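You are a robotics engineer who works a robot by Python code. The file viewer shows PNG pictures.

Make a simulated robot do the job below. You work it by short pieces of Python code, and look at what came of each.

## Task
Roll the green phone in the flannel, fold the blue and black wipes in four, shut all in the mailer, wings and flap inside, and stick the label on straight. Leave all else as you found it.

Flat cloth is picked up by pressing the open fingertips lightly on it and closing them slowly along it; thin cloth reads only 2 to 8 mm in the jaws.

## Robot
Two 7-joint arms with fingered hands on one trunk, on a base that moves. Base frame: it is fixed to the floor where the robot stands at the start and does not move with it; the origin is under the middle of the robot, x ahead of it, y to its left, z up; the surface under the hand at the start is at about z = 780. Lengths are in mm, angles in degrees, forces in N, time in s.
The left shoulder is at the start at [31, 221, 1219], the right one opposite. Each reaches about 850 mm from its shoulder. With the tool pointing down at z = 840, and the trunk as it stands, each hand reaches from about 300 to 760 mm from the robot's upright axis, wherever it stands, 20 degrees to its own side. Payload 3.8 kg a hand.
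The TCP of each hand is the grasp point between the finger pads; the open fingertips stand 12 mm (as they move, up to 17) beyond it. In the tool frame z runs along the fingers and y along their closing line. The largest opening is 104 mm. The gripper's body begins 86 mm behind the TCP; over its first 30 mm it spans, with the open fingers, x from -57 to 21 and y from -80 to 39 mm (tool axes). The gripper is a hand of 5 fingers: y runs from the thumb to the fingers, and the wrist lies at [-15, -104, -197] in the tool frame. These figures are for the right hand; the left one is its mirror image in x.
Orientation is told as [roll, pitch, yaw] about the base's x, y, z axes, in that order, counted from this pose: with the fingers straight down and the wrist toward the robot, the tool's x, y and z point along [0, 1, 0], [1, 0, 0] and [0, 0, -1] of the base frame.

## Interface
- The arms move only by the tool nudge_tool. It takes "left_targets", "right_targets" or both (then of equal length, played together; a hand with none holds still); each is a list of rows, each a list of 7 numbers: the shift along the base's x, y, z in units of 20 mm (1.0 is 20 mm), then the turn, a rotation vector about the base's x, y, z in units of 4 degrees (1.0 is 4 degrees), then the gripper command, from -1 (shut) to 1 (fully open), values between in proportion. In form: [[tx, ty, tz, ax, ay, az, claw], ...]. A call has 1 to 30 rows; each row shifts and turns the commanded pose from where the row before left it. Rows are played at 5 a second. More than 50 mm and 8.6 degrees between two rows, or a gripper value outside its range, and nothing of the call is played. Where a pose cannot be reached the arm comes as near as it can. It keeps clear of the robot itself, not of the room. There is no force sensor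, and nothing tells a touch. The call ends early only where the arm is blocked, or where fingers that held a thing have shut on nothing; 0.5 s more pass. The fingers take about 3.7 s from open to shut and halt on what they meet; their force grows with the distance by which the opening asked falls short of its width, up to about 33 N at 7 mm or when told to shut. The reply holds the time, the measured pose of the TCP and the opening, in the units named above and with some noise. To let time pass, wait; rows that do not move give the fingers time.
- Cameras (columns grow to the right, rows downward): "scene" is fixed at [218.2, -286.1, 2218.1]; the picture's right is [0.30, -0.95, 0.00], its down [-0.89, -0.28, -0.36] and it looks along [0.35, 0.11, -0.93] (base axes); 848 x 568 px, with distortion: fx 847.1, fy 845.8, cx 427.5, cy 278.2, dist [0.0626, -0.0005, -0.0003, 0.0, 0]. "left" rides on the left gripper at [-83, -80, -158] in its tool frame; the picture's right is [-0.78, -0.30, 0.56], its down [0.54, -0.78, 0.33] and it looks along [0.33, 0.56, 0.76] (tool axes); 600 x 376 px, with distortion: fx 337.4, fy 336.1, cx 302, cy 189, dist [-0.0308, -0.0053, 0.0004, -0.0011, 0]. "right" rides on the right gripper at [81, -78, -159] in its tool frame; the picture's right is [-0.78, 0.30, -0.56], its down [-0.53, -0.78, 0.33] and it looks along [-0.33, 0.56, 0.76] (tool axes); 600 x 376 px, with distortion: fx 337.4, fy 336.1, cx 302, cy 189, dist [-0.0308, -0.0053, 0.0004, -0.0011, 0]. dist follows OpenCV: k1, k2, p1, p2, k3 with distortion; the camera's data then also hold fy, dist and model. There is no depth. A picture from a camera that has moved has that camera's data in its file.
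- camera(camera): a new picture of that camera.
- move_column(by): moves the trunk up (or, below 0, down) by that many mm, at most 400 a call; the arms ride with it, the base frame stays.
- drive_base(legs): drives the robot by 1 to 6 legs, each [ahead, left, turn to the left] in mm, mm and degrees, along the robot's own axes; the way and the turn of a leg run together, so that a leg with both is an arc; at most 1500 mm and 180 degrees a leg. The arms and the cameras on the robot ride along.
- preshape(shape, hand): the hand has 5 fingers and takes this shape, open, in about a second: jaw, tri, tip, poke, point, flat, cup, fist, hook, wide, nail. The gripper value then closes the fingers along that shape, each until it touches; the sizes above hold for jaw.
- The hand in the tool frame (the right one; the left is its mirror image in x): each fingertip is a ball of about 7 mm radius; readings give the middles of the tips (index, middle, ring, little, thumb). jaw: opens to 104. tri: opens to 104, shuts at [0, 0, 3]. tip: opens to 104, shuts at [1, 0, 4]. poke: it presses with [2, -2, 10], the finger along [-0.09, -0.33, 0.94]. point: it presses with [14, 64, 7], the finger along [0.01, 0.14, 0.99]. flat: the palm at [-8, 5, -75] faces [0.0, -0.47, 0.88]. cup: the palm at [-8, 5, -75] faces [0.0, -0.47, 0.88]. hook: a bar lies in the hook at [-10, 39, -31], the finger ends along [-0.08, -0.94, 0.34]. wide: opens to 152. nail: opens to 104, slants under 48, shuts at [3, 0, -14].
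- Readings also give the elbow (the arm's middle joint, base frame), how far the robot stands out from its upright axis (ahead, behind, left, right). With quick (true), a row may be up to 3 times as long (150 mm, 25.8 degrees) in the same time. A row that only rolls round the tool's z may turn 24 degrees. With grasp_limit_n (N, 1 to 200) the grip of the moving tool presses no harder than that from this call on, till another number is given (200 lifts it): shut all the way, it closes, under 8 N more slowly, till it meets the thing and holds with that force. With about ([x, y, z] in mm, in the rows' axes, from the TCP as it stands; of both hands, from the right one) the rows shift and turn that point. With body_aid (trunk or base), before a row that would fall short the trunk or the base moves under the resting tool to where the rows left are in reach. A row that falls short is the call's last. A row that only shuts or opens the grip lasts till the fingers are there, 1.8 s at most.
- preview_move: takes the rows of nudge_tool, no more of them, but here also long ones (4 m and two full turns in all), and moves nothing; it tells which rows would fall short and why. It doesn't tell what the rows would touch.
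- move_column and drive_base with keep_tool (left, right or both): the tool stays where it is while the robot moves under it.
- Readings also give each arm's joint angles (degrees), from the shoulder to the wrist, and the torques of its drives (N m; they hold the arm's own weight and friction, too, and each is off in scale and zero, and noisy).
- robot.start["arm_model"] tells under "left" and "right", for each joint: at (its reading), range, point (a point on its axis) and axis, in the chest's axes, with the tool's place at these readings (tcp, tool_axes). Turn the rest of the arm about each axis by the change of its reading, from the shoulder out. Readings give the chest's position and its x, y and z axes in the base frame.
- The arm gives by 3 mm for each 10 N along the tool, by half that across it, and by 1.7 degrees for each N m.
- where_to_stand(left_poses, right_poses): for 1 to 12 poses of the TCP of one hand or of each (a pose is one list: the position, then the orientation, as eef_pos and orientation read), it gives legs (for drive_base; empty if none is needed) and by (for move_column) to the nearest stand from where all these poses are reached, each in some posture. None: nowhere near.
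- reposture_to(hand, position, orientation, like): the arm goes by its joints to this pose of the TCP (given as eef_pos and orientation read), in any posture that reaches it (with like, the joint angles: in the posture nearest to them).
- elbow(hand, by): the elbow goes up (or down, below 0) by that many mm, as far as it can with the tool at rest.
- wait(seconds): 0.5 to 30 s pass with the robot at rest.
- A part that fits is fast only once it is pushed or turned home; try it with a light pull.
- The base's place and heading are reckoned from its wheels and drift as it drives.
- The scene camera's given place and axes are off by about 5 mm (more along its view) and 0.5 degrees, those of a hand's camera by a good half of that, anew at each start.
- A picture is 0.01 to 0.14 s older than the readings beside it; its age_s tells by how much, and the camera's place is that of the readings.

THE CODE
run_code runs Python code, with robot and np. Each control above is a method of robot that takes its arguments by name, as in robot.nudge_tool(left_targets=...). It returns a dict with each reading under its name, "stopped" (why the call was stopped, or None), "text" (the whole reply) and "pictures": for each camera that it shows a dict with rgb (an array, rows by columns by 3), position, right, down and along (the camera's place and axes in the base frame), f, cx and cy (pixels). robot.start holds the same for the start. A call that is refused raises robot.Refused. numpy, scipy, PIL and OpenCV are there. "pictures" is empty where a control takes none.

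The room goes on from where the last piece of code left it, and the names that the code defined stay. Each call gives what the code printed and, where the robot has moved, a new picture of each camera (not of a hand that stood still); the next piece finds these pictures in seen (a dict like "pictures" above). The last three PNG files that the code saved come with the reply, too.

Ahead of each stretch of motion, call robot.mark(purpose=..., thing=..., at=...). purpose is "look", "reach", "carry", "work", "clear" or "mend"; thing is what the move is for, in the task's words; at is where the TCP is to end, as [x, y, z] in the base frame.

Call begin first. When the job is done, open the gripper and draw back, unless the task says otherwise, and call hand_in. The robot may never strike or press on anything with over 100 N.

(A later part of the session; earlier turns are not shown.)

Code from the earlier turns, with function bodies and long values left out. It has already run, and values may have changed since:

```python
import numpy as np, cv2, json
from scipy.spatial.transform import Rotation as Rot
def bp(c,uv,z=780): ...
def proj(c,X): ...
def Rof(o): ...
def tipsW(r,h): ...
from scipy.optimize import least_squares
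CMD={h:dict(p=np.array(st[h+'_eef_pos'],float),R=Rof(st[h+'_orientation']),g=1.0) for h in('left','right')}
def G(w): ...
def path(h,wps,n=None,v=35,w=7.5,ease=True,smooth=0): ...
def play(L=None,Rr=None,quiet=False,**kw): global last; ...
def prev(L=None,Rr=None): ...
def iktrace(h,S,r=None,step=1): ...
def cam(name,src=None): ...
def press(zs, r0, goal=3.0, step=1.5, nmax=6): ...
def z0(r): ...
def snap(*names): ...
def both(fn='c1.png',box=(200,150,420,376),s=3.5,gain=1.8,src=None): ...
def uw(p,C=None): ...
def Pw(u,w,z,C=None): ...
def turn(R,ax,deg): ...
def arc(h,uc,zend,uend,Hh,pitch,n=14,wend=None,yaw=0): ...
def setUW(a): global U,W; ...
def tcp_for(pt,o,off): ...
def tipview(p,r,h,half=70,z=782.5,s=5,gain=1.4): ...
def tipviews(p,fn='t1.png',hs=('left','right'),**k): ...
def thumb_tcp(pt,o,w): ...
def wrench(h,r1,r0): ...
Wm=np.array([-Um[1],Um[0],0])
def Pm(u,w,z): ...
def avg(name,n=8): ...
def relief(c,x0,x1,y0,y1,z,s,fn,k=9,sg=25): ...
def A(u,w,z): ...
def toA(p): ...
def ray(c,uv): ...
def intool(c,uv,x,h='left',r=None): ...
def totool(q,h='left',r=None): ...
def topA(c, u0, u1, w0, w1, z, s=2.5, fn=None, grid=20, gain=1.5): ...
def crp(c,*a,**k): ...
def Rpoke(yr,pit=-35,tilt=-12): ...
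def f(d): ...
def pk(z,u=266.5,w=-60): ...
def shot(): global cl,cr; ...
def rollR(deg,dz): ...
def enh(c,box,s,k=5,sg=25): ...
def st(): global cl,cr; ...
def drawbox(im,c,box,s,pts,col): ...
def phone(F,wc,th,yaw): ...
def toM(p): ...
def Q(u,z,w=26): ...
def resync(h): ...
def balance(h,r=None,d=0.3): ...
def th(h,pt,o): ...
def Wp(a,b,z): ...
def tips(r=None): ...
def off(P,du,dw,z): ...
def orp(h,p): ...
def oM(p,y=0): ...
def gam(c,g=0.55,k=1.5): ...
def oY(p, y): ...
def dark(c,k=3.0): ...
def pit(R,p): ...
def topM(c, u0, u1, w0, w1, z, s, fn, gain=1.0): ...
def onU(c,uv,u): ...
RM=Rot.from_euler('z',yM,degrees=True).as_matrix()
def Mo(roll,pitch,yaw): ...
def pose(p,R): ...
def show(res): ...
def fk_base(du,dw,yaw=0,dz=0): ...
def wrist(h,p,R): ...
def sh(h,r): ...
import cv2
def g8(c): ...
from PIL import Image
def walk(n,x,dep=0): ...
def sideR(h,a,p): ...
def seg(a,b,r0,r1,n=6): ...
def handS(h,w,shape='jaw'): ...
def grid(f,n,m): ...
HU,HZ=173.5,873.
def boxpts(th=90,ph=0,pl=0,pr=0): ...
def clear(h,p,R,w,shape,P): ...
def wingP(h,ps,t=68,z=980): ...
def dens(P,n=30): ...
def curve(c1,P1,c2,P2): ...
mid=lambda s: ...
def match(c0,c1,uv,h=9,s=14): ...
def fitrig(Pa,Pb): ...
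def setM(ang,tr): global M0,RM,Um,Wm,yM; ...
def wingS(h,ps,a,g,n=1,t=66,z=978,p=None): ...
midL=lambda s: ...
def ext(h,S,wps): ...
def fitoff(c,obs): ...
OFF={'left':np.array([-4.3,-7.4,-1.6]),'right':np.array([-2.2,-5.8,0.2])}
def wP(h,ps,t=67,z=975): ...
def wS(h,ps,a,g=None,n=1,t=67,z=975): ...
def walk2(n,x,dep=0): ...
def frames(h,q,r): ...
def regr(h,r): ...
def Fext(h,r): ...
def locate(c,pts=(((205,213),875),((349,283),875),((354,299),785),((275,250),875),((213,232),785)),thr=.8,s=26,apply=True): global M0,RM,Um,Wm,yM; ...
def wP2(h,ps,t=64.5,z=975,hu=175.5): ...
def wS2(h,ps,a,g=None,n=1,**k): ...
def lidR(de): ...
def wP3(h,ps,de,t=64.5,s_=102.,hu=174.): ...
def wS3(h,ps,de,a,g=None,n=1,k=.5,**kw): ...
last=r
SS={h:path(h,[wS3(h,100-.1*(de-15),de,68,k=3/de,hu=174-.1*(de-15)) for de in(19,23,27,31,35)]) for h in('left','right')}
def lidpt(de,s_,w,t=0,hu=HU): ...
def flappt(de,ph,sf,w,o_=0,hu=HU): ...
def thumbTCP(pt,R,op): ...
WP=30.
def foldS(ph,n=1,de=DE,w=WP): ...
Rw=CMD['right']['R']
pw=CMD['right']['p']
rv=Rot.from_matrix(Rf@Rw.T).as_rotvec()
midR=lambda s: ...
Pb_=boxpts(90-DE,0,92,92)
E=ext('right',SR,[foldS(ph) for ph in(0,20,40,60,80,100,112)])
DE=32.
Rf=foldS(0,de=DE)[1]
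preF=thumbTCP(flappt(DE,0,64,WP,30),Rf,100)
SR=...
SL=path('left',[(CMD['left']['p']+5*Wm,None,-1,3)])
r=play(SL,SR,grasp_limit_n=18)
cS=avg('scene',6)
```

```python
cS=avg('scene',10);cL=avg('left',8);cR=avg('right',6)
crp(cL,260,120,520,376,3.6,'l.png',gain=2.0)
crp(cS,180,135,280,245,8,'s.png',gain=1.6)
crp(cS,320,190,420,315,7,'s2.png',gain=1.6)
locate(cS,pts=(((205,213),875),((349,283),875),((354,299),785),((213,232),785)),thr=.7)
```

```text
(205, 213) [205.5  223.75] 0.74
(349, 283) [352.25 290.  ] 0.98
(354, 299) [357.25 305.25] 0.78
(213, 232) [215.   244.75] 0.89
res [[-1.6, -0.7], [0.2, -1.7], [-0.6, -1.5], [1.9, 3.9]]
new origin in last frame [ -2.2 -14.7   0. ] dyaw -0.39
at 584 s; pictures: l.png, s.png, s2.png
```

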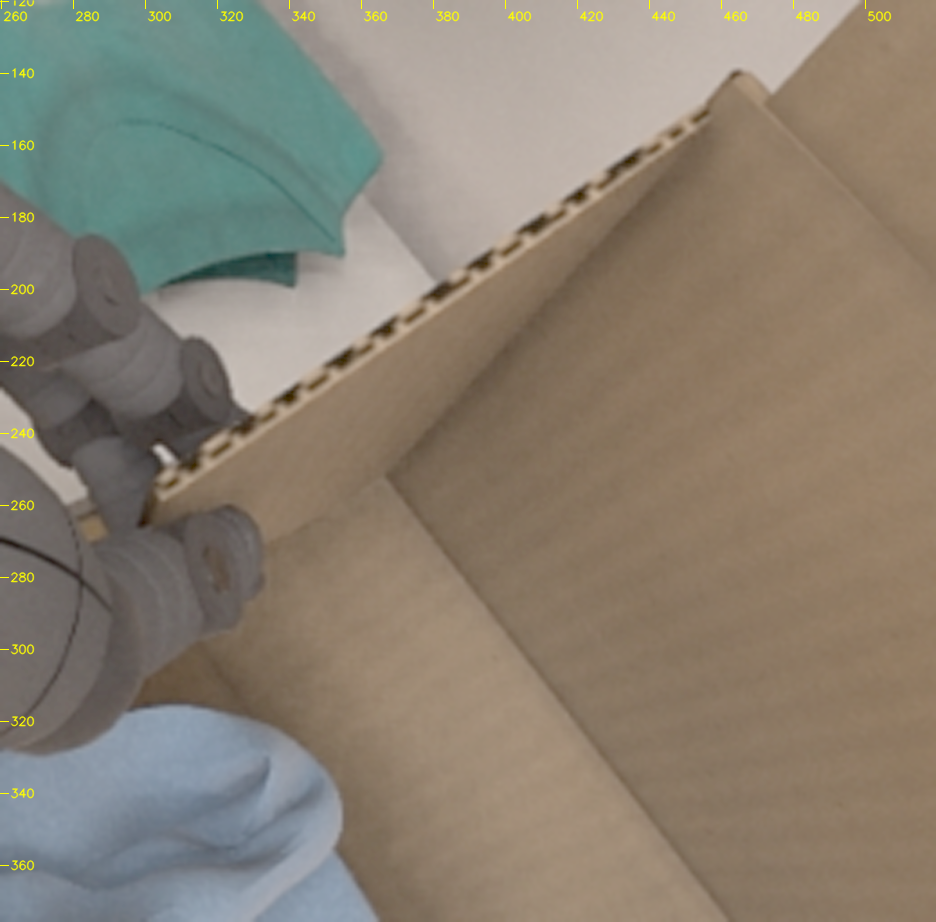

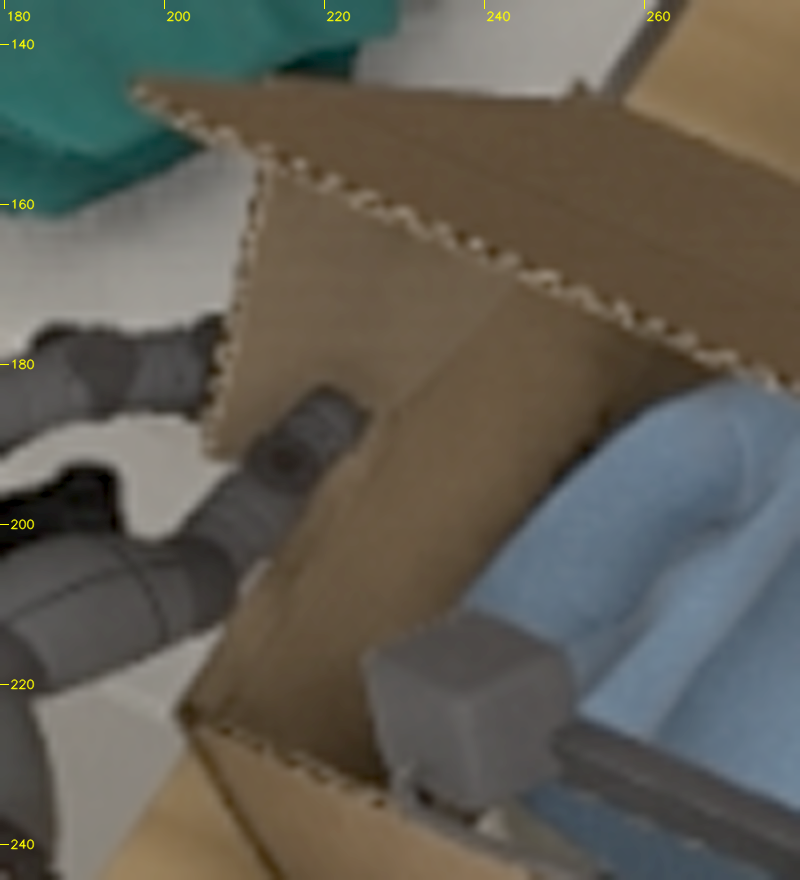

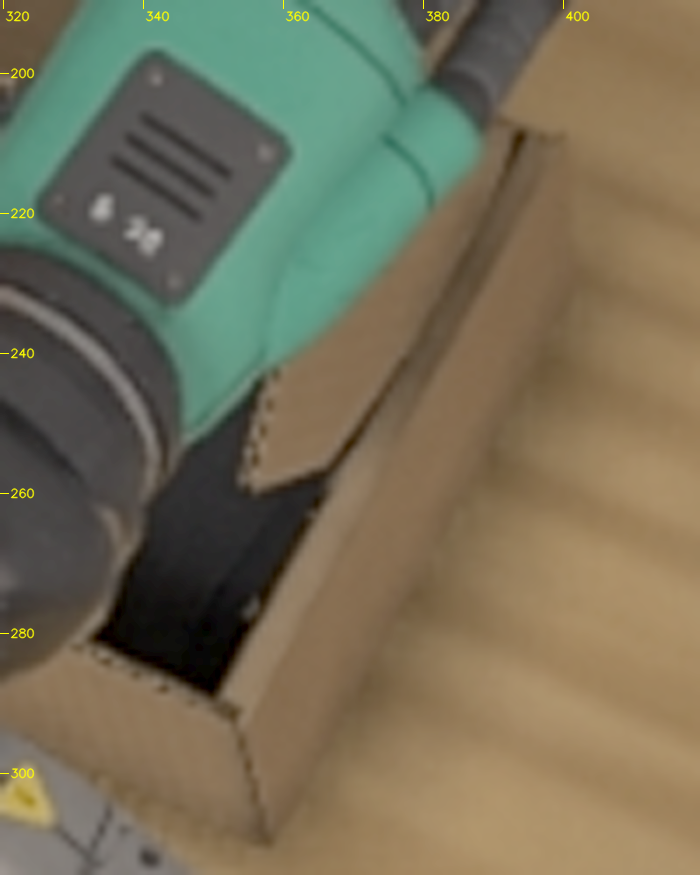

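```python
def wingline(s,ps,de,w0=135):
    out=[]
    for t,s_ in((0,2),(14,2),(30,7),(51,20),(72,45),(86,71),(86,129),(0,160)):
        p=lidpt(de,s_,s*(w0+t*np.cos(np.radians(ps))),t*np.sin(np.radians(ps)));out.append(p)
    return out
def overlay(c,lines,box,s,fn,gain=1.6,off_=(0,0,0)):
    u0,v0,u1,v1=box
    im=np.clip(c['rgb'][v0:v1,u0:u1]*gain,0,255).astype(np.uint8);im=cv2.resize(im,None,fx=s,fy=s,interpolation=cv2.INTER_CUBIC)
    for L,col in lines:
        Q=dens(L,12);q=np.array([(proj(c,Pm(*(p+np.array(off_))))-[u0-.5,v0-.5])*s for p in Q])
        for a in q[::2]: cv2.circle(im,(int(a[0]),int(a[1])),1,col,-1)
    Image.fromarray(im).save(fn)
def boxlines(de,ph=0,pl=90,pr=90):
    Ls=[]
    for s in(1,-1):
        Ls.append(([[0,s*138,875],[172,s*138,875],[172,s*148,875],[0,s*148,875],[0,s*148,781]],(255,0,0)))
    Ls.append(([[0,148,875],[0,-148,875]],(255,0,0)))
    Ls.append((wingline(1,pl,de),(0,255,0)));Ls.append((wingline(-1,pr,de),(0,255,0)))
    Ls.append(([lidpt(de,0,135),lidpt(de,167,135),lidpt(de,167,-135),lidpt(de,0,-135),lidpt(de,0,135)],(0,0,255)))
    Ls.append(([lidpt(de,167,135),flappt(de,ph,79,128),flappt(de,ph,79,-128),lidpt(de,167,-135)],(255,255,0)))
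    return Ls
overlay(cS,boxlines(32),(180,135,280,245),8,'s.png')
overlay(cL,boxlines(32),(170,100,520,376),2.8,'l.png',2.0,off_=(-4,-7,-1.6))
overlay(cS,boxlines(32),(320,190,420,315),7,'s2.png')
```

```text
at 584 s; pictures: s.png, l.png, s2.png
```

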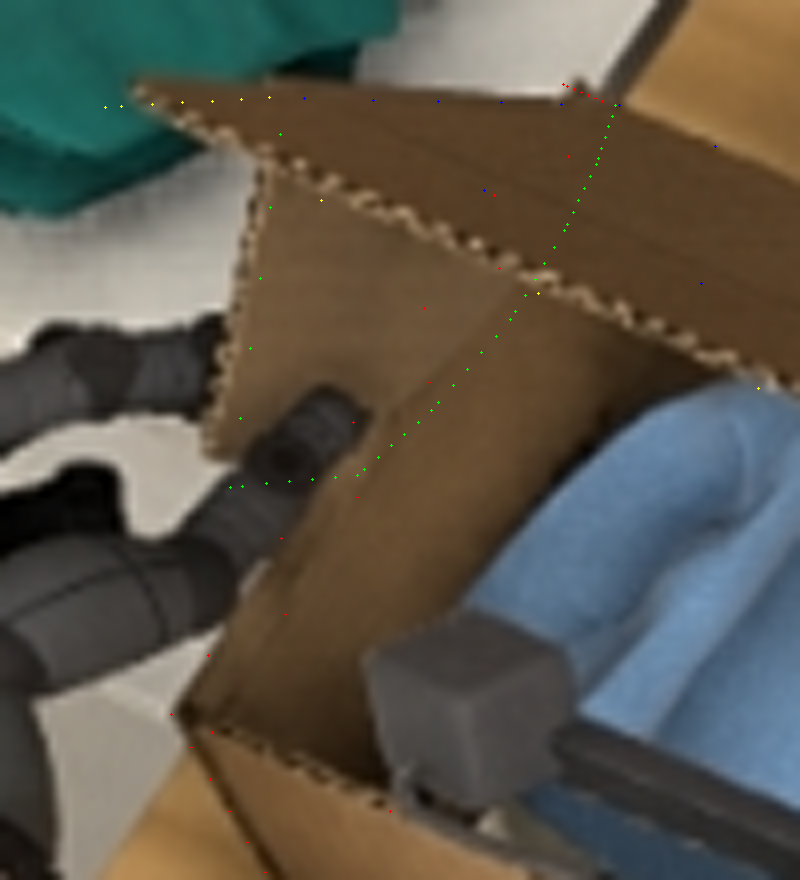

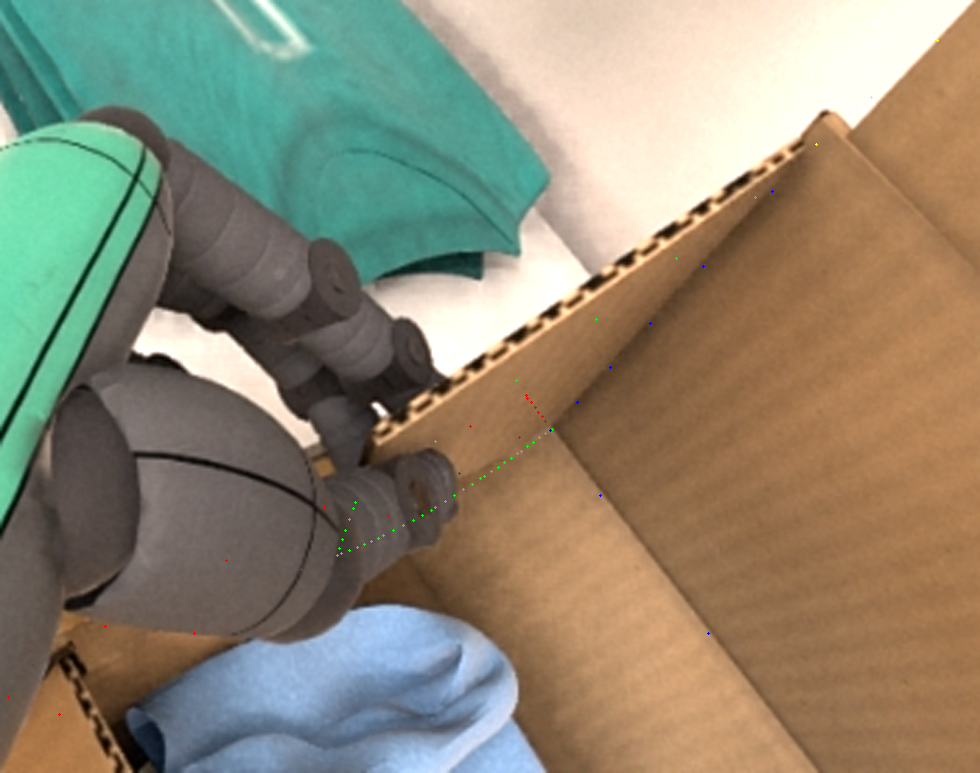

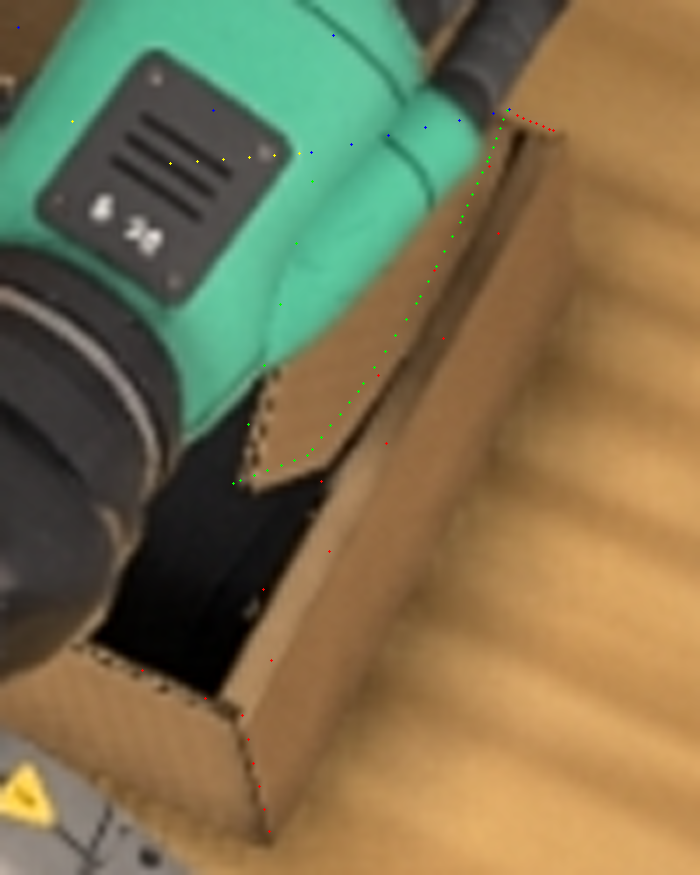

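```python
for uv,z in(((202.3,223.6),875),((353.7,291),875),((358,310),781.5),((399.5,209),875),((252,144.5),875),((216,246),781.5)): print(uv,toM(bp(cS,uv,z)))
crp(cL,160,290,280,376,7,'l.png',gain=2.0)
crp(cR,0,280,280,376,3.4,'r.png',gain=2.0)
for de in(29,30,31,32):
    print(de,'S flap edge',proj(cS,Pm(*flappt(de,0,79,60))).round(1),'R',proj(cR,Pm(*flappt(de,0,79,-100))).round(1),proj(cR,Pm(*flappt(de,0,79,0))).round(1),proj(cR,Pm(*lidpt(de,167,-137))).round(1),'L',proj(cL,Pm(*lidpt(de,167,137))).round(1))
print(toM(bp(cL,(192,332),875)),toM(bp(cL,(367,252),873)),toM(bp(cL,(462,376),873)),toM(bp(cL,(217,376),875)))
```

```text
(202.3, 223.6) [  1.2 146.2 875. ]
(353.7, 291) [ 6.000e-01 -1.468e+02  8.750e+02]
(358, 310) [  -0.8 -147.5  781.5]
(399.5, 209) [ 171.2 -150.2  875. ]
(252, 144.5) [174.5 145.3 875. ]
(216, 246) [4.000e-01 1.437e+02 7.815e+02]
29 S flap edge [234.9 156.9] R [181.7 308.9] [-30.3 272.3] [211.5 335.9] L [464.2 126.2]
30 S flap edge [234.  159.6] R [179.9 316.7] [-35.2 281.1] [210.8 339.9] L [460.2 128.7]
31 S flap edge [233.1 162.2] R [178.  324.8] [-40.1 290.2] [210.1 343.9] L [456.2 131.2]
32 S flap edge [232.2 164.9] R [176.1 333. ] [-45.  299.5] [209.3 348. ] L [452.1 133.9]
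[  1.3 140.5 875. ] [169.6 128.4 873. ] [168.    9.1 873. ] [  1.9 115.1 875. ]
at 584 s; pictures: l.png, r.png
```

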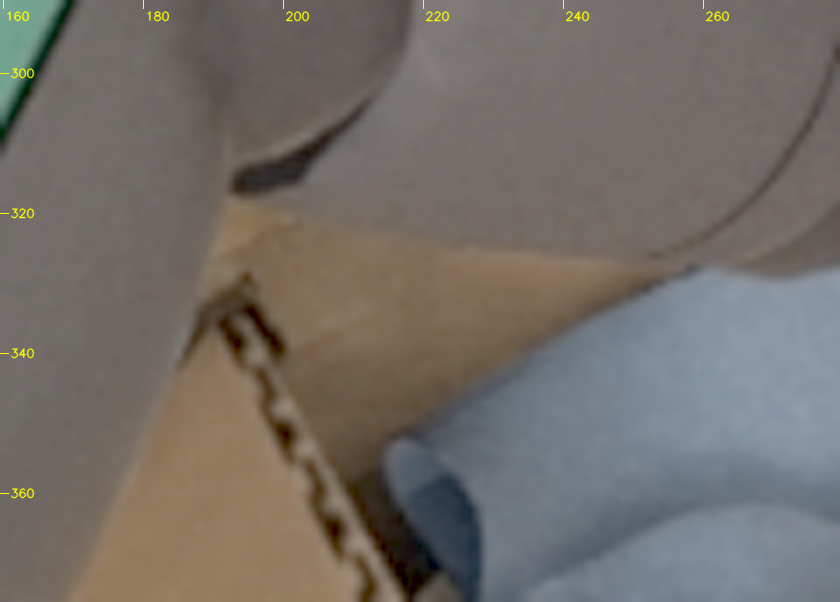

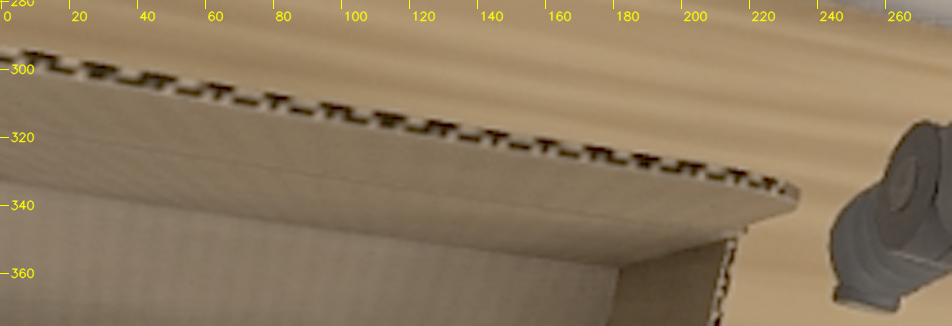

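```python
DE=31.;OFF['right']=np.array([0,-5.5,0.]);WP=35.
def foldS(ph,n=1,de=None,w=None):
    de=DE if de is None else de;w=WP if w is None else w
    pit_=np.interp(ph,[0,40,110],[-32,-28,-10]);R=Mo(0,pit_,0);op=100
    return (thumbTCP(flappt(de,ph,63-ph*.1,w,8.5),R,op),R,G(op),n)
Rf=foldS(0)[1];preF=thumbTCP(flappt(DE,0,66,WP,28),Rf,100)
S=path('right',[(thumbTCP(flappt(DE,0,76,-90,45),Rf,100),Rf,G(100),4),(preF,Rf,G(100),5),foldS(0,2)],smooth=1)
Pb_=boxpts(90-DE,0,88,88)
print([clear('right',p-RM@OFF['right'],R,100,'jaw',Pb_)['flap'][0] for p,R,g in S])
r=play(None,S,quiet=True)
print(toM(tipsW(r,'right')[4]),flappt(DE,0,63,WP,8.5),Fext('right',r)[0])
robot.mark(purpose='work',thing='mailer flap',at=[float(a) for a in foldS(110)[0]])
r=play(None,path('right',[foldS(ph) for ph in(6,12,18,24,30,36)]))
for h in('left','right'): print(h,Fext(h,r)[0],r[h+'_gripper_width'])
print(toM(tipsW(r,'right')[4]),flappt(DE,36,63-3.6,WP,8.5))
cS=avg('scene',6);crp(cS,130,100,420,320,3.2,'s.png',gain=1.4);locate(cS,pts=(((205,213),875),((349,283),875),((354,299),785),((213,232),785)),thr=.7,apply=False)
```

```text
[18, 15, 25, 34, 35, 32, 29, 25, 20, 12, 3]
[  64.9   28.9 1073.7] [  62.32716483   35.         1074.5263028 ] [-0.4 -0.2 -0.9]
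right [766.2, 145.9, 1078.4] [0.4, -28.4, -7.9] w 98.1 err [ 2.8 -1.4  1.6] q [137, -7, -86, 64, 52, -80, 72]
left [-3.3 -1.3 -6. ] 0.0
right [ 1.5 -0.2  4.2] 98.1
[  37.7   28.8 1048.7] [  36.13186779   35.         1047.1806595 ]
(205, 213) [182.75 236.75] 0.66
(349, 283) [344.5 299.5] 0.98
(354, 299) [352.75 310.25] 0.53
(213, 232) [229.75 230.75] 0.74
res [[-2.3, -6.8], [2.3, 6.8]]
new origin in last frame [ 6.3 -3.9  0. ] dyaw -11.45
at 589 s; pictures: scene, right, s.png
```

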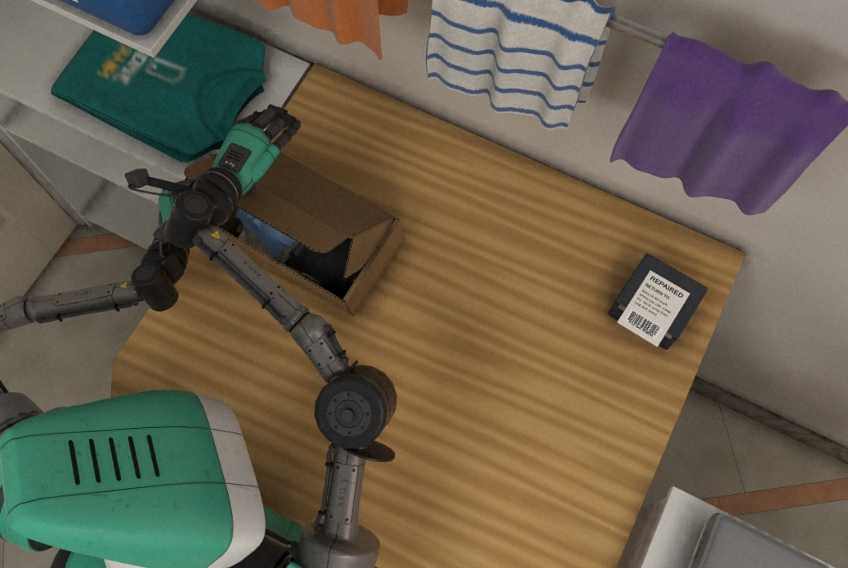

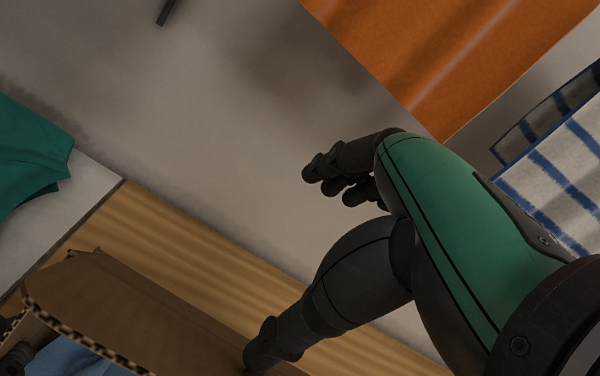

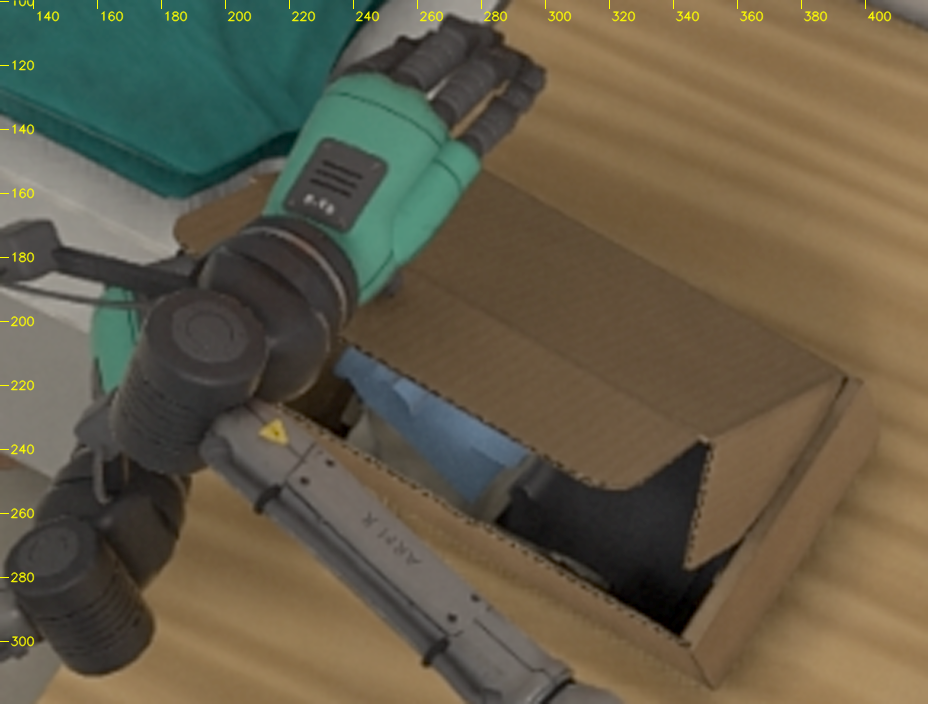

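```python
cS=avg('scene',10)
crp(cS,290,200,420,325,7,'s.png',gain=1.6)
cL=avg('left',6);Image.fromarray(np.clip(cL['rgb']*1.6,0,255).astype(np.uint8)).resize((960,602)).save('l.png')
cR=avg('right',6);crp(cR,0,230,330,376,3,'r.png',gain=2.0)
```

```text
at 589 s; pictures: s.png, l.png, r.png
```

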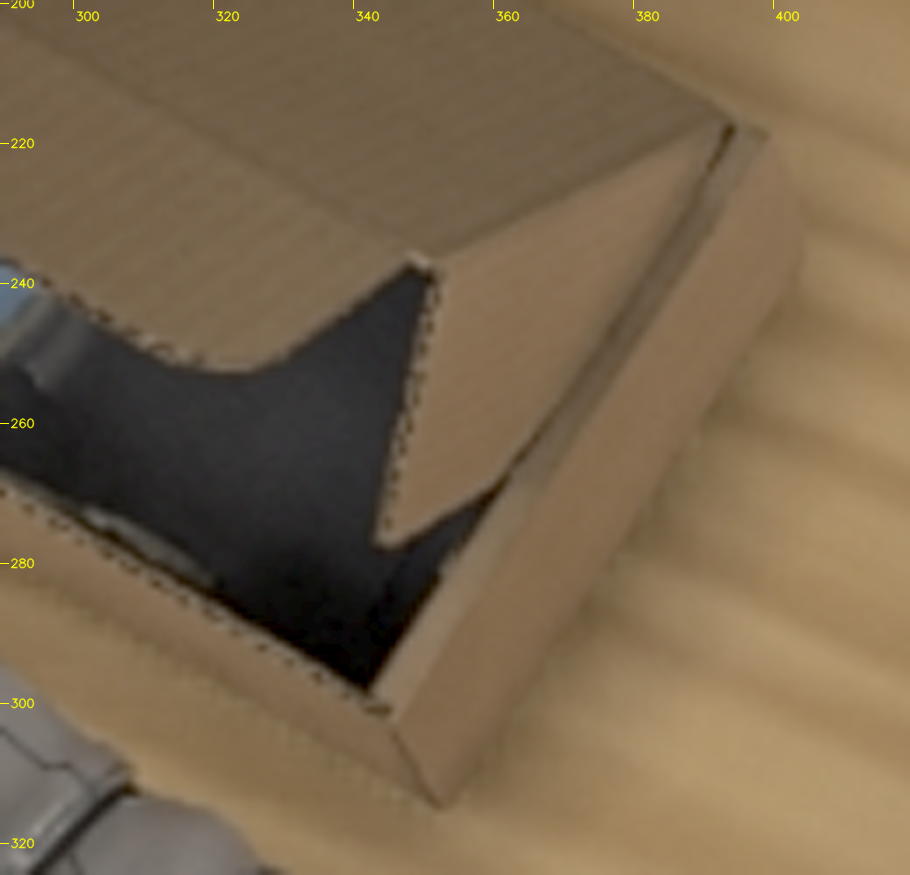

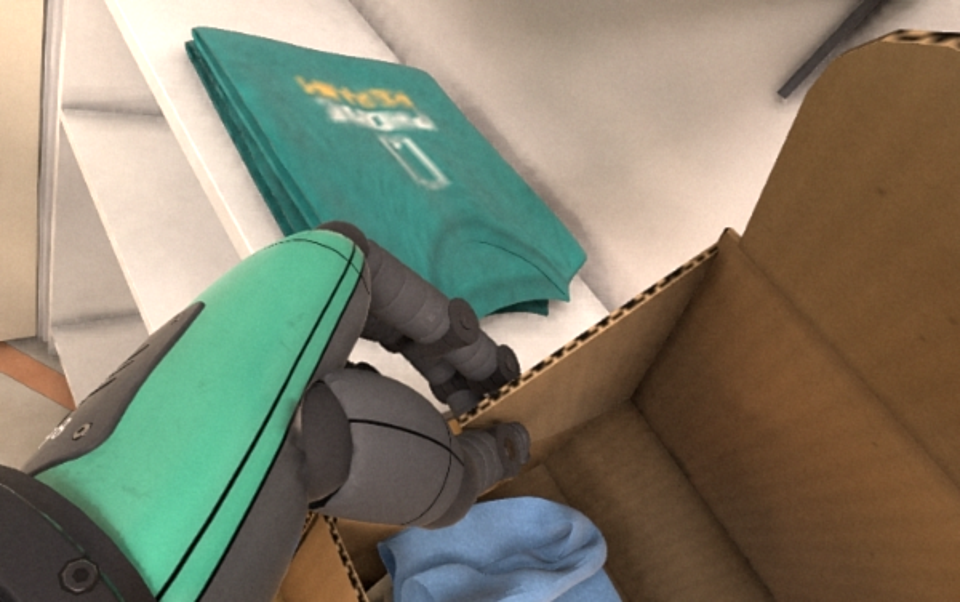

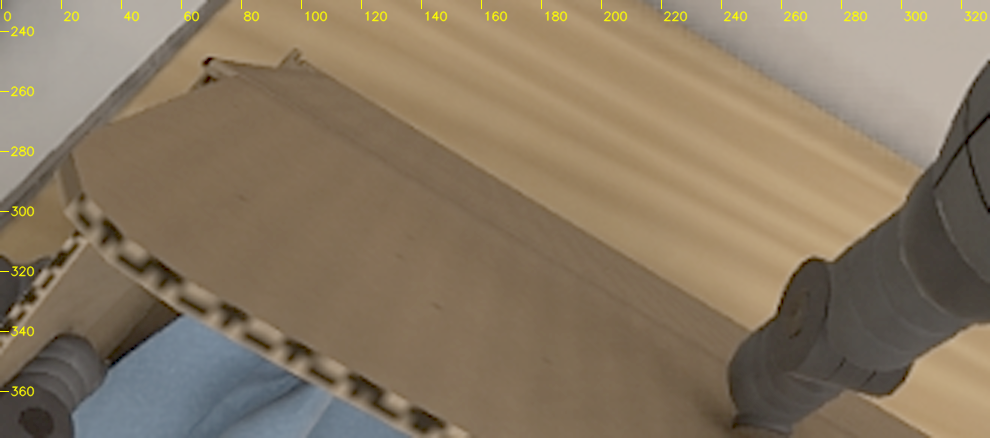

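```python
def bodyT(x,p):
    p=np.array(p,float)-[0,0,781.5];p=Rot.from_euler('y',-x[3],degrees=True).as_matrix()@p;p=Rot.from_euler('z',x[2],degrees=True).as_matrix()@p
    return p+[x[0],x[1],781.5]
def fitbox(obs,x0,fix={}):
    def f(x):
        out=[]
        for c,of,fn,uv in obs:
            P=fn(x[4],x[5])
            if np.ndim(P)==1: out+=list(proj(c,Pm(*(bodyT(x,P)+of)))-uv)
            else:
                a,b=[proj(c,Pm(*(bodyT(x,q)+of))) for q in P];n=np.array([b[1]-a[1],a[0]-b[0]]);out.append(n@(np.array(uv)-a)/np.linalg.norm(n))
        return np.r_[out,[100*(x[k]-v) for k,v in fix.items()]]
    s=least_squares(f,x0);print('u,w,yaw,tip,lid,flap',s.x.round(1),'res',s.fun.round(1));return s.x
z3=np.zeros(3);oLf=np.array([-2,-6.5,0.]);oRt=np.array([0,-5,0.])
FE=lambda de,ph:[flappt(de,ph,79,90),flappt(de,ph,79,-90)]
CRl=lambda de,ph:[lidpt(de,167,90),lidpt(de,167,-90)]
obs=[(cS,z3,lambda de,ph:np.array([0,-147.5,875]),(345.5,302)),(cS,z3,lambda de,ph:np.array([0,-147.5,781.5]),(352.7,315)),(cS,z3,lambda de,ph:np.array([172,-149,875]),(399,218.5)),
 (cS,z3,lambda de,ph:lidpt(de,167,-137),(349.5,236)),(cS,z3,FE,(300,243)),(cS,z3,FE,(240,207)),(cS,z3,CRl,(300,208)),
 (cL,oLf,lambda de,ph:lidpt(de,167,137),(456,144)),(cL,oLf,lambda de,ph:np.array([2,147,875]),(198,318)),(cL,oLf,lambda de,ph:lidpt(de,0,135),(396,250)),
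 (cR,oRt,lambda de,ph:lidpt(de,167,137),(69,251)),(cR,oRt,FE,(80,340)),(cR,oRt,FE,(140,370))]
x=fitbox(obs,[0,0,-5,5,35,15])
tt=toM(tipsW(r,'right')[4])-oRt
print(tt,[bodyT(x,flappt(x[4],x[5],s_,35,8.5)).round(1) for s_ in(20,40,60)])
```

```text
u,w,yaw,tip,lid,flap [ 1.4  4.2 -6.4  6.  35.4  9.9] res [-1.6  0.7 -0.9  0.7 -0.4  1.1  2.5  0.4 -2.3 -1.1 -1.1  1.9 -0.7  1.1
 -2.1 -1.  -0.8 -0.8  2.7  0.8 -0.2]
[  37.7   33.8 1048.7] [array([  47.1,   34.3, 1035.1]), array([  31.6,   36. , 1047.6]), array([  16.1,   37.8, 1060.1])]
at 589 s; pictures: none, as the robot has not moved
```

```python
robot.mark(purpose='mend',thing='mailer flap',at=[float(a) for a in Pm(*flappt(33,0,110,-45))])
R48=Mo(0,-46,-3)
S=path('right',[foldS(24),foldS(12),foldS(0),(thumbTCP(flappt(32,0,78,WP-10,26),Mo(0,-35,0),85),Mo(0,-35,0),G(85),2),
  (thumbTCP(flappt(32,0,108,-10,16),Mo(0,-41,-2),60),Mo(0,-41,-2),G(60),4),(Pm(*flappt(32,0,122,-45,8)),R48,G(44),4)],smooth=1)
print([clear('right',p,R,(g+1)*52,'jaw',boxpts(58,0,88,88))['flap'][0] for p,R,g in S])
r=play(None,S)
for h in('left','right'): print(h,Fext(h,r)[0],r[h+'_gripper_width'])
cS=avg('scene',10);crp(cS,170,110,420,325,4,'s.png',gain=1.6)
cL=avg('left',6);Image.fromarray(np.clip(cL['rgb']*1.6,0,255).astype(np.uint8)).save('l.png')
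cR=avg('right',6);crp(cR,0,200,400,376,2.5,'r.png',gain=2.0)
```

```text
[-4, -5, 4, 13, 18, 18, 19, 21, 24, 24, 24, 26, 31]
right [698.7, 80.2, 1121.9] [0.0, -45.9, -10.8] w 42.2 err [ 3.3 -1.  -0.4] q [143, 10, -89, 98, 41, -90, 87]
left [2.5 2.  2.4] 0.0
right [ 0.3  0.2 -0.6] 42.2
at 593 s; pictures: scene, right, s.png, l.png, r.png
```

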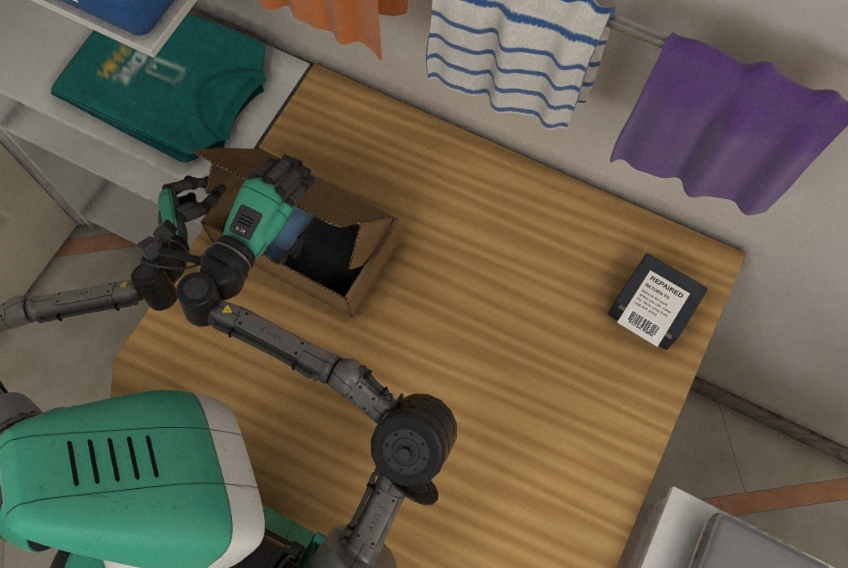

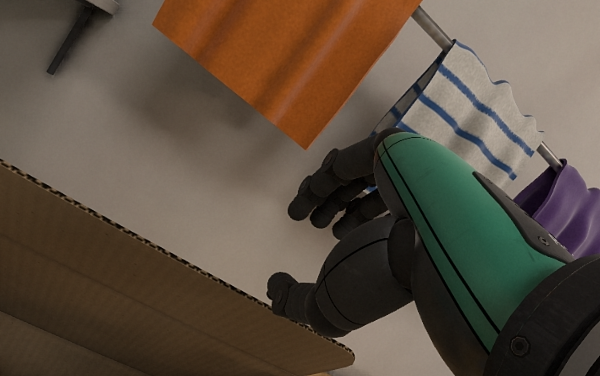

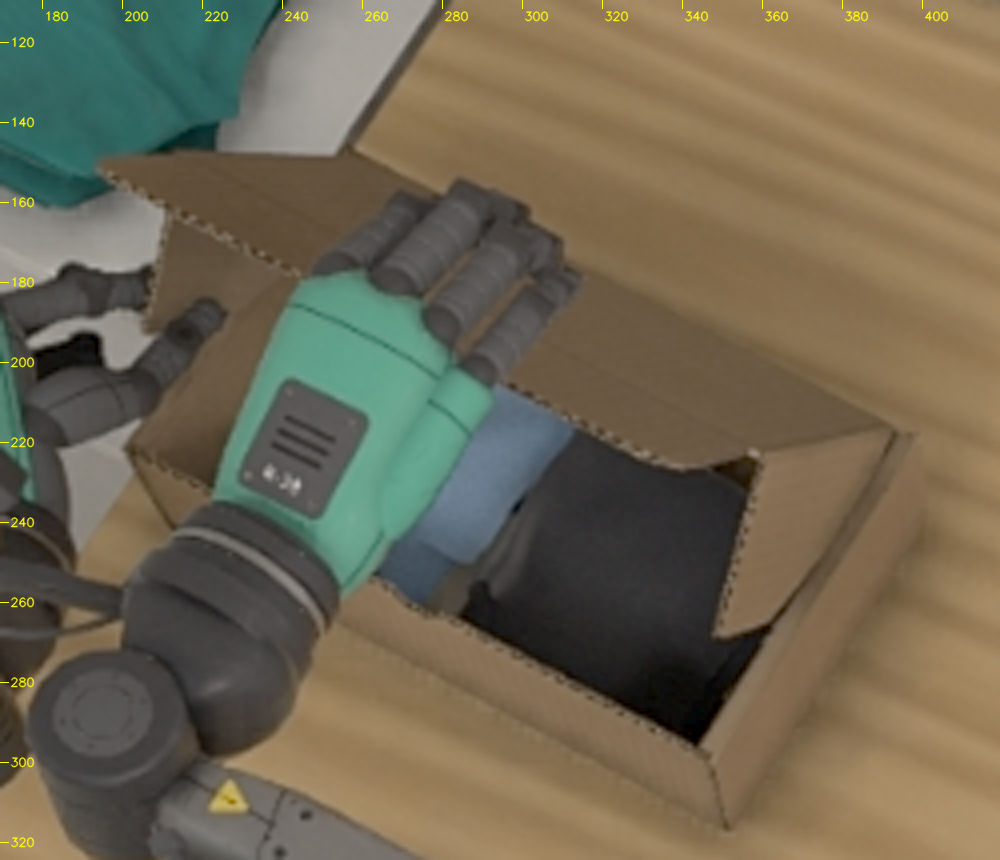

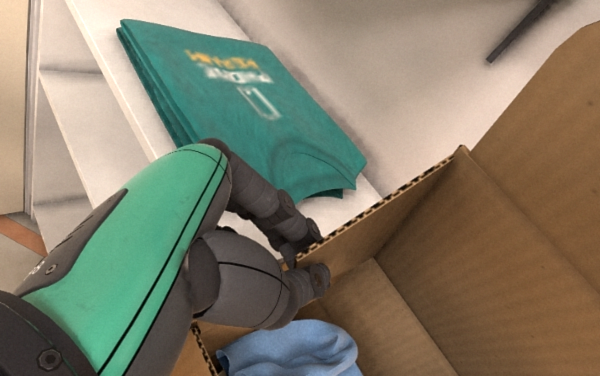

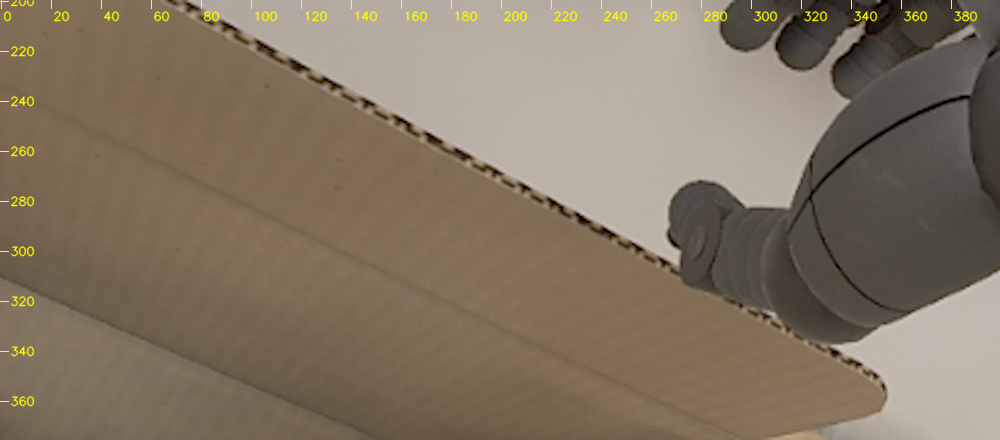

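```python
resync('right')
HG=lambda de,ph:[lidpt(de,0,90),lidpt(de,0,-90)]
obs=[(cS,z3,lambda de,ph:np.array([0,-147.5,875]),(346.7,298)),(cS,z3,lambda de,ph:np.array([0,-147.5,781.5]),(351.5,316.5)),(cS,z3,lambda de,ph:np.array([172,-149,875]),(398.5,218)),(cS,z3,lambda de,ph:np.array([0,146.5,875]),(201.3,221.7)),
 (cS,z3,lambda de,ph:lidpt(de,167,-137),(358.5,222.5)),(cS,z3,FE,(320,218.5)),(cS,z3,FE,(225,168)),
 (cL,oLf,lambda de,ph:lidpt(de,167,137),(463,146)),(cL,oLf,lambda de,ph:lidpt(de,0,135),(373,258)),
 (cR,oRt,FE,(80,206)),(cR,oRt,FE,(260,303)),(cR,oRt,CRl,(100,281)),(cR,oRt,CRl,(260,360)),(cR,oRt,HG,(80,345))]
x=fitbox(obs,[0,0,-3,0,33,0],fix={3:0})
setM(x[2],x[:2]);DE=x[4];PH0=x[5]
print(toM(r['right_eef_pos']),toM(r['left_eef_pos']),flappt(DE,PH0,79,0))
```

```text
u,w,yaw,tip,lid,flap [-7.6  4.7 -4.   0.  32.4  0.6] res [-0.4  1.4 -0.5  0.7 -0.4  0.6 -0.9  0.2  1.9 -0.6 -3.5 -2.2  0.8 -1.2
  2.  -1.4  1.8  0.4  2.6 -0.6  1.   0. ]
[  41.6  -47.4 1121.9] [ 58.3 136.9 918.4] [  41.04854513    0.         1080.29535872]
at 593 s; pictures: none, as the robot has not moved
```

```python
def handhand(pR,RR,wR,pL=None,RL=None,wL=0,shL='tri',shR='jaw'):
    pL=np.array(last['left_eef_pos']) if pL is None else pL;RL=Rof(last['left_orientation']) if RL is None else RL
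    A_,na=handS('right',wR,shR);B_,nb=handS('left',wL,shL)
    XA=pR+A_[:,:3]@RR.T;XB=pL+B_[:,:3]@RL.T
    Dd=np.linalg.norm(XA[:,None]-XB[None],axis=2)-A_[:,3:]-B_[:,3][None];i,j=np.unravel_index(Dd.argmin(),Dd.shape)
    return round(float(Dd[i,j])),na[i],nb[j]
OFF['right']=np.array([0,-5,0.])
def pinS(ph,g=None,n=1,w=-80.,sf=57.5,de=None,pit_=None):
    de=DE if de is None else de
    pit_=-np.interp(ph,[0,25,50,75,92],[de+15,de+30,de+43,de+55,de+62]) if pit_ is None else pit_
    R=Mo(0,pit_,0);return (Pm(*flappt(de,ph,sf,w))+RM@OFF['right']-3.5*R[:,2],R,g,n)
S=path('right',[pinS(0,G(40),3,sf=100),pinS(0,G(24),3)]+[pinS(ph) for ph in range(8,93,12)])
for (p,R,g),ph in zip(S,[0]*6+list(range(8,93,12))):
    c_=clear('right',p-RM@OFF['right'],R,(g+1)*52 if ph==0 else 0,'jaw',boxpts(90-DE,ph,88,88));print(toM(p),handhand(p,R,0),c_['flap'],c_['walls'],c_['wr'])
iktrace('right',S,step=2);pv=prev(None,S)
```

```text
[  37.   -60.  1114.9] (103, 'cam', 'cam') (18, 'thumb') (211, 'thumb') (128, 'thumb')
[  32.4  -72.5 1107.8] (105, 'cam', 'cam') (19, 'thumb') (204, 'thumb') (118, 'thumb')
[  27.9  -85.  1100.8] (108, 'cam', 'cam') (23, 'thumb') (197, 'thumb') (111, 'thumb')
[  35.5  -85.  1088.8] (97, 'cam', 'cam') (17, 'thumb') (188, 'thumb') (99, 'thumb')
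[  43.   -85.  1076.9] (87, 'cam', 'cam') (13, 'f2') (179, 'thumb') (87, 'f2')
[  50.6  -85.  1064.9] (78, 'cam', 'cam') (7, 'f3') (171, 'thumb') (73, 'f2')
[  44.   -85.  1059.9] (74, 'cam', 'cam') (-3, 'f3') (174, 'thumb') (68, 'f2')
[  35.5  -85.  1050.9] (60, 'cam', 'wrist') (-2, 'f3') (160, 'thumb') (67, 'f2')
[  29.   -85.  1040.3] (41, 'cam', 'wrist') (0, 'f3') (143, 'thumb') (66, 'f2')
[  24.8  -85.  1028.6] (28, 'cam', 'wrist') (0, 'thumb') (126, 'thumb') (63, 'f2')
[  23.1  -85.  1016.3] (25, 'cam', 'wrist') (0, 'f1') (108, 'thumb') (58, 'f2')
[  24.  -85. 1004.] (30, 'cam', 'wrist') (0, 'f1') (88, 'thumb') (52, 'f2')
[ 27.4 -85.  992.1] (44, 'cam', 'wrist') (-1, 'thumb') (69, 'thumb') (44, 'f2')
[ 33.1 -85.  981.3] (61, 'cam', 'wrist') (-4, 'thumb') (49, 'thumb') (36, 'f2')
0 [ 692.   69. 1115.] [ -0. -46. -11.] [143.  13. -89. 102.  40. -91.  89.] 0.0 0.0 elbow [ 398. -224. 1151.]
2 [ 678.   46. 1101.] [  0. -47. -12.] [143.  18. -90. 109.  38. -93.  91.] 0.0 0.0 elbow [ 393. -247. 1147.]
4 [ 693.   43. 1077.] [  0. -47. -12.] [140.  18. -93. 109.  35. -92.  93.] 0.0 0.0 elbow [ 399. -248. 1136.]
6 [ 694.   43. 1060.] [ -0. -52. -12.] [139.  18. -97. 112.  28. -93.  98.] 0.0 0.0 elbow [ 403. -247. 1129.]
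8 [ 679.   46. 1040.] [  0. -66. -12.] [ 138.   15. -106.  118.   12. -102.  107.] 0.0 0.0 elbow [ 412. -235. 1123.]
10 [ 673.   47. 1016.] [  0. -78. -12.] [ 136.    9. -116.  117.   -2. -111.  114.] 0.0 0.0 elbow [ 425. -212. 1110.]
12 [677.  46. 992.] [ -0. -89. -12.] [ 118.   12. -114.  112.  -32. -112.  104.] 0.0 0.0 elbow [ 445. -228. 1023.]
13 [683.  45. 981.] [180. -86. 168.] [ 114.   11. -116.  107.  -40. -112.  105.] 0.0 0.0 elbow [ 447. -226. 1002.]
every row is in reach
right fingertips at the last pose, as now bent (base frame): [[685.0, 50.0, 1008.0], [682.0, 34.0, 1011.0], [675.0, 18.0, 1011.0], [659.0, 5.0, 1012.0], [686.0, 44.0, 956.0]]
at 593 s; pictures: scene
```

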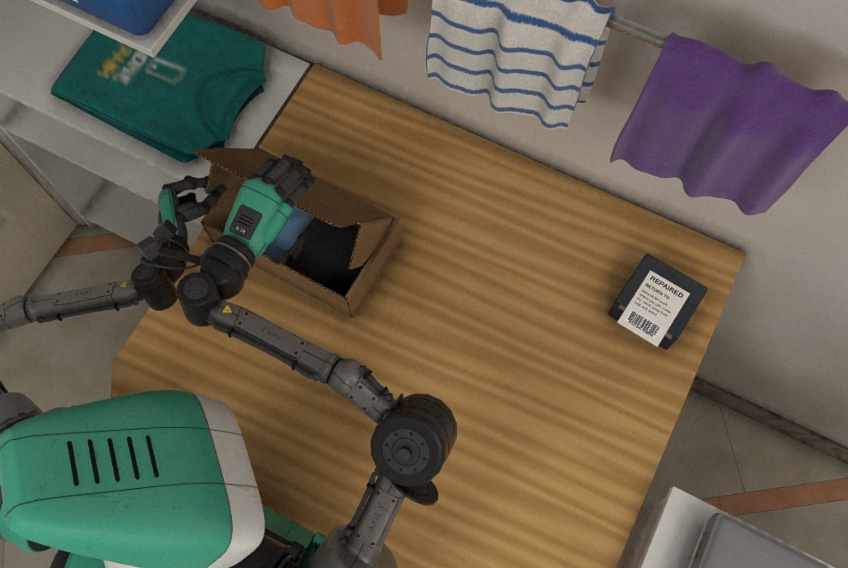

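```python
print(last['t'])
robot.mark(purpose='reach',thing='mailer flap',at=[float(a) for a in pinS(0,w=-75.)[0]])
r=play(None,path('right',[pinS(0,G(38),3,sf=98,w=-72.),pinS(0,G(24),3,w=-75.)],smooth=1),quiet=True)
r=play(None,path('right',[(None,None,-1,1)]),grasp_limit_n=18)
for h in('left','right'): print(h,Fext(h,r)[0],r[h+'_gripper_width'])
print([toM(p) for p in tipsW(r,'right')])
```

```text
592.6
right [701.0, 47.1, 1064.3] [0.0, -47.0, -11.2] w 0.0 err [-0.   0.6 -0.6] q [139, 17, -94, 108, 34, -91, 94]
left [ 2.1 -0.3  0.2] 0.0
right [ 1.5  1.8 -2.1] 0.0
[array([  56.4,  -74.6, 1066.8]), array([  57.5,  -90.8, 1066. ]), array([  55.6, -107.8, 1069.8]), array([  47.7, -121.5, 1077.7]), array([  48.1,  -80.8, 1057.5])]
at 597 s; pictures: scene, right
```

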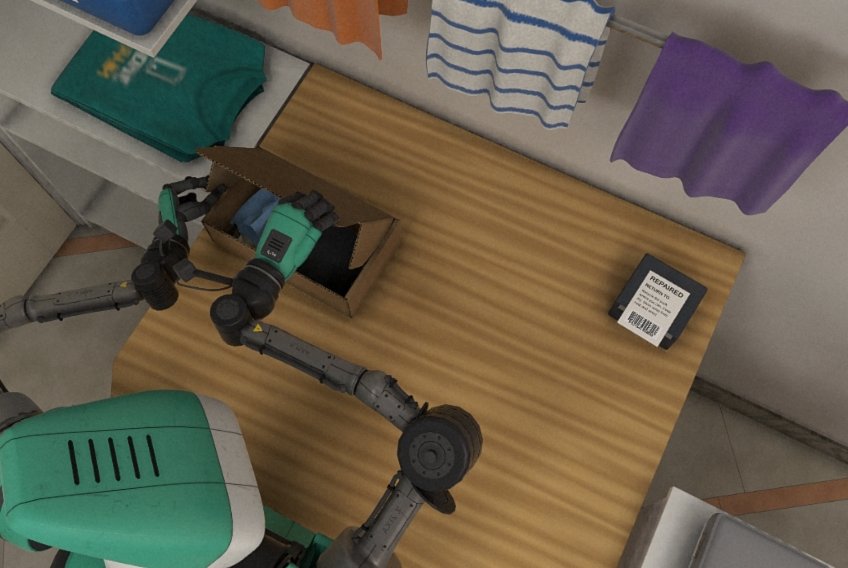

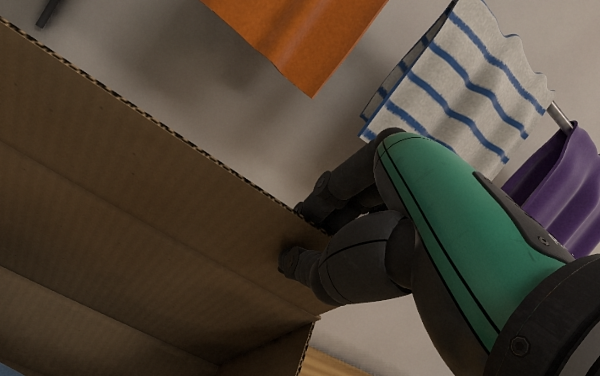

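```python
print(last['t'])
robot.mark(purpose='work',thing='mailer flap',at=[float(a) for a in pinS(90,w=-75.)[0]])
r=play(None,path('right',[pinS(ph,w=-75.,sf=57.5-min(ph,20)*.08) for ph in(4,9,15,22,29,37,45)]))
for h in('left','right'): print(h,Fext(h,r)[0],r[h+'_gripper_width'])
cS=avg('scene',6);crp(cS,170,110,420,325,4,'s.png',gain=1.6)
```

```text
596.6
right [673.7, 52.1, 1031.4] [-0.6, -73.4, -11.1] w 0.0 err [-3.3  0.7  4.2] q [138, 11, -111, 118, 4, -107, 111]
left [ 2.8 -3.4 -6.4] 0.0
right [-2.1  1.   6.1] 0.0
at 598 s; pictures: scene, right, s.png
```

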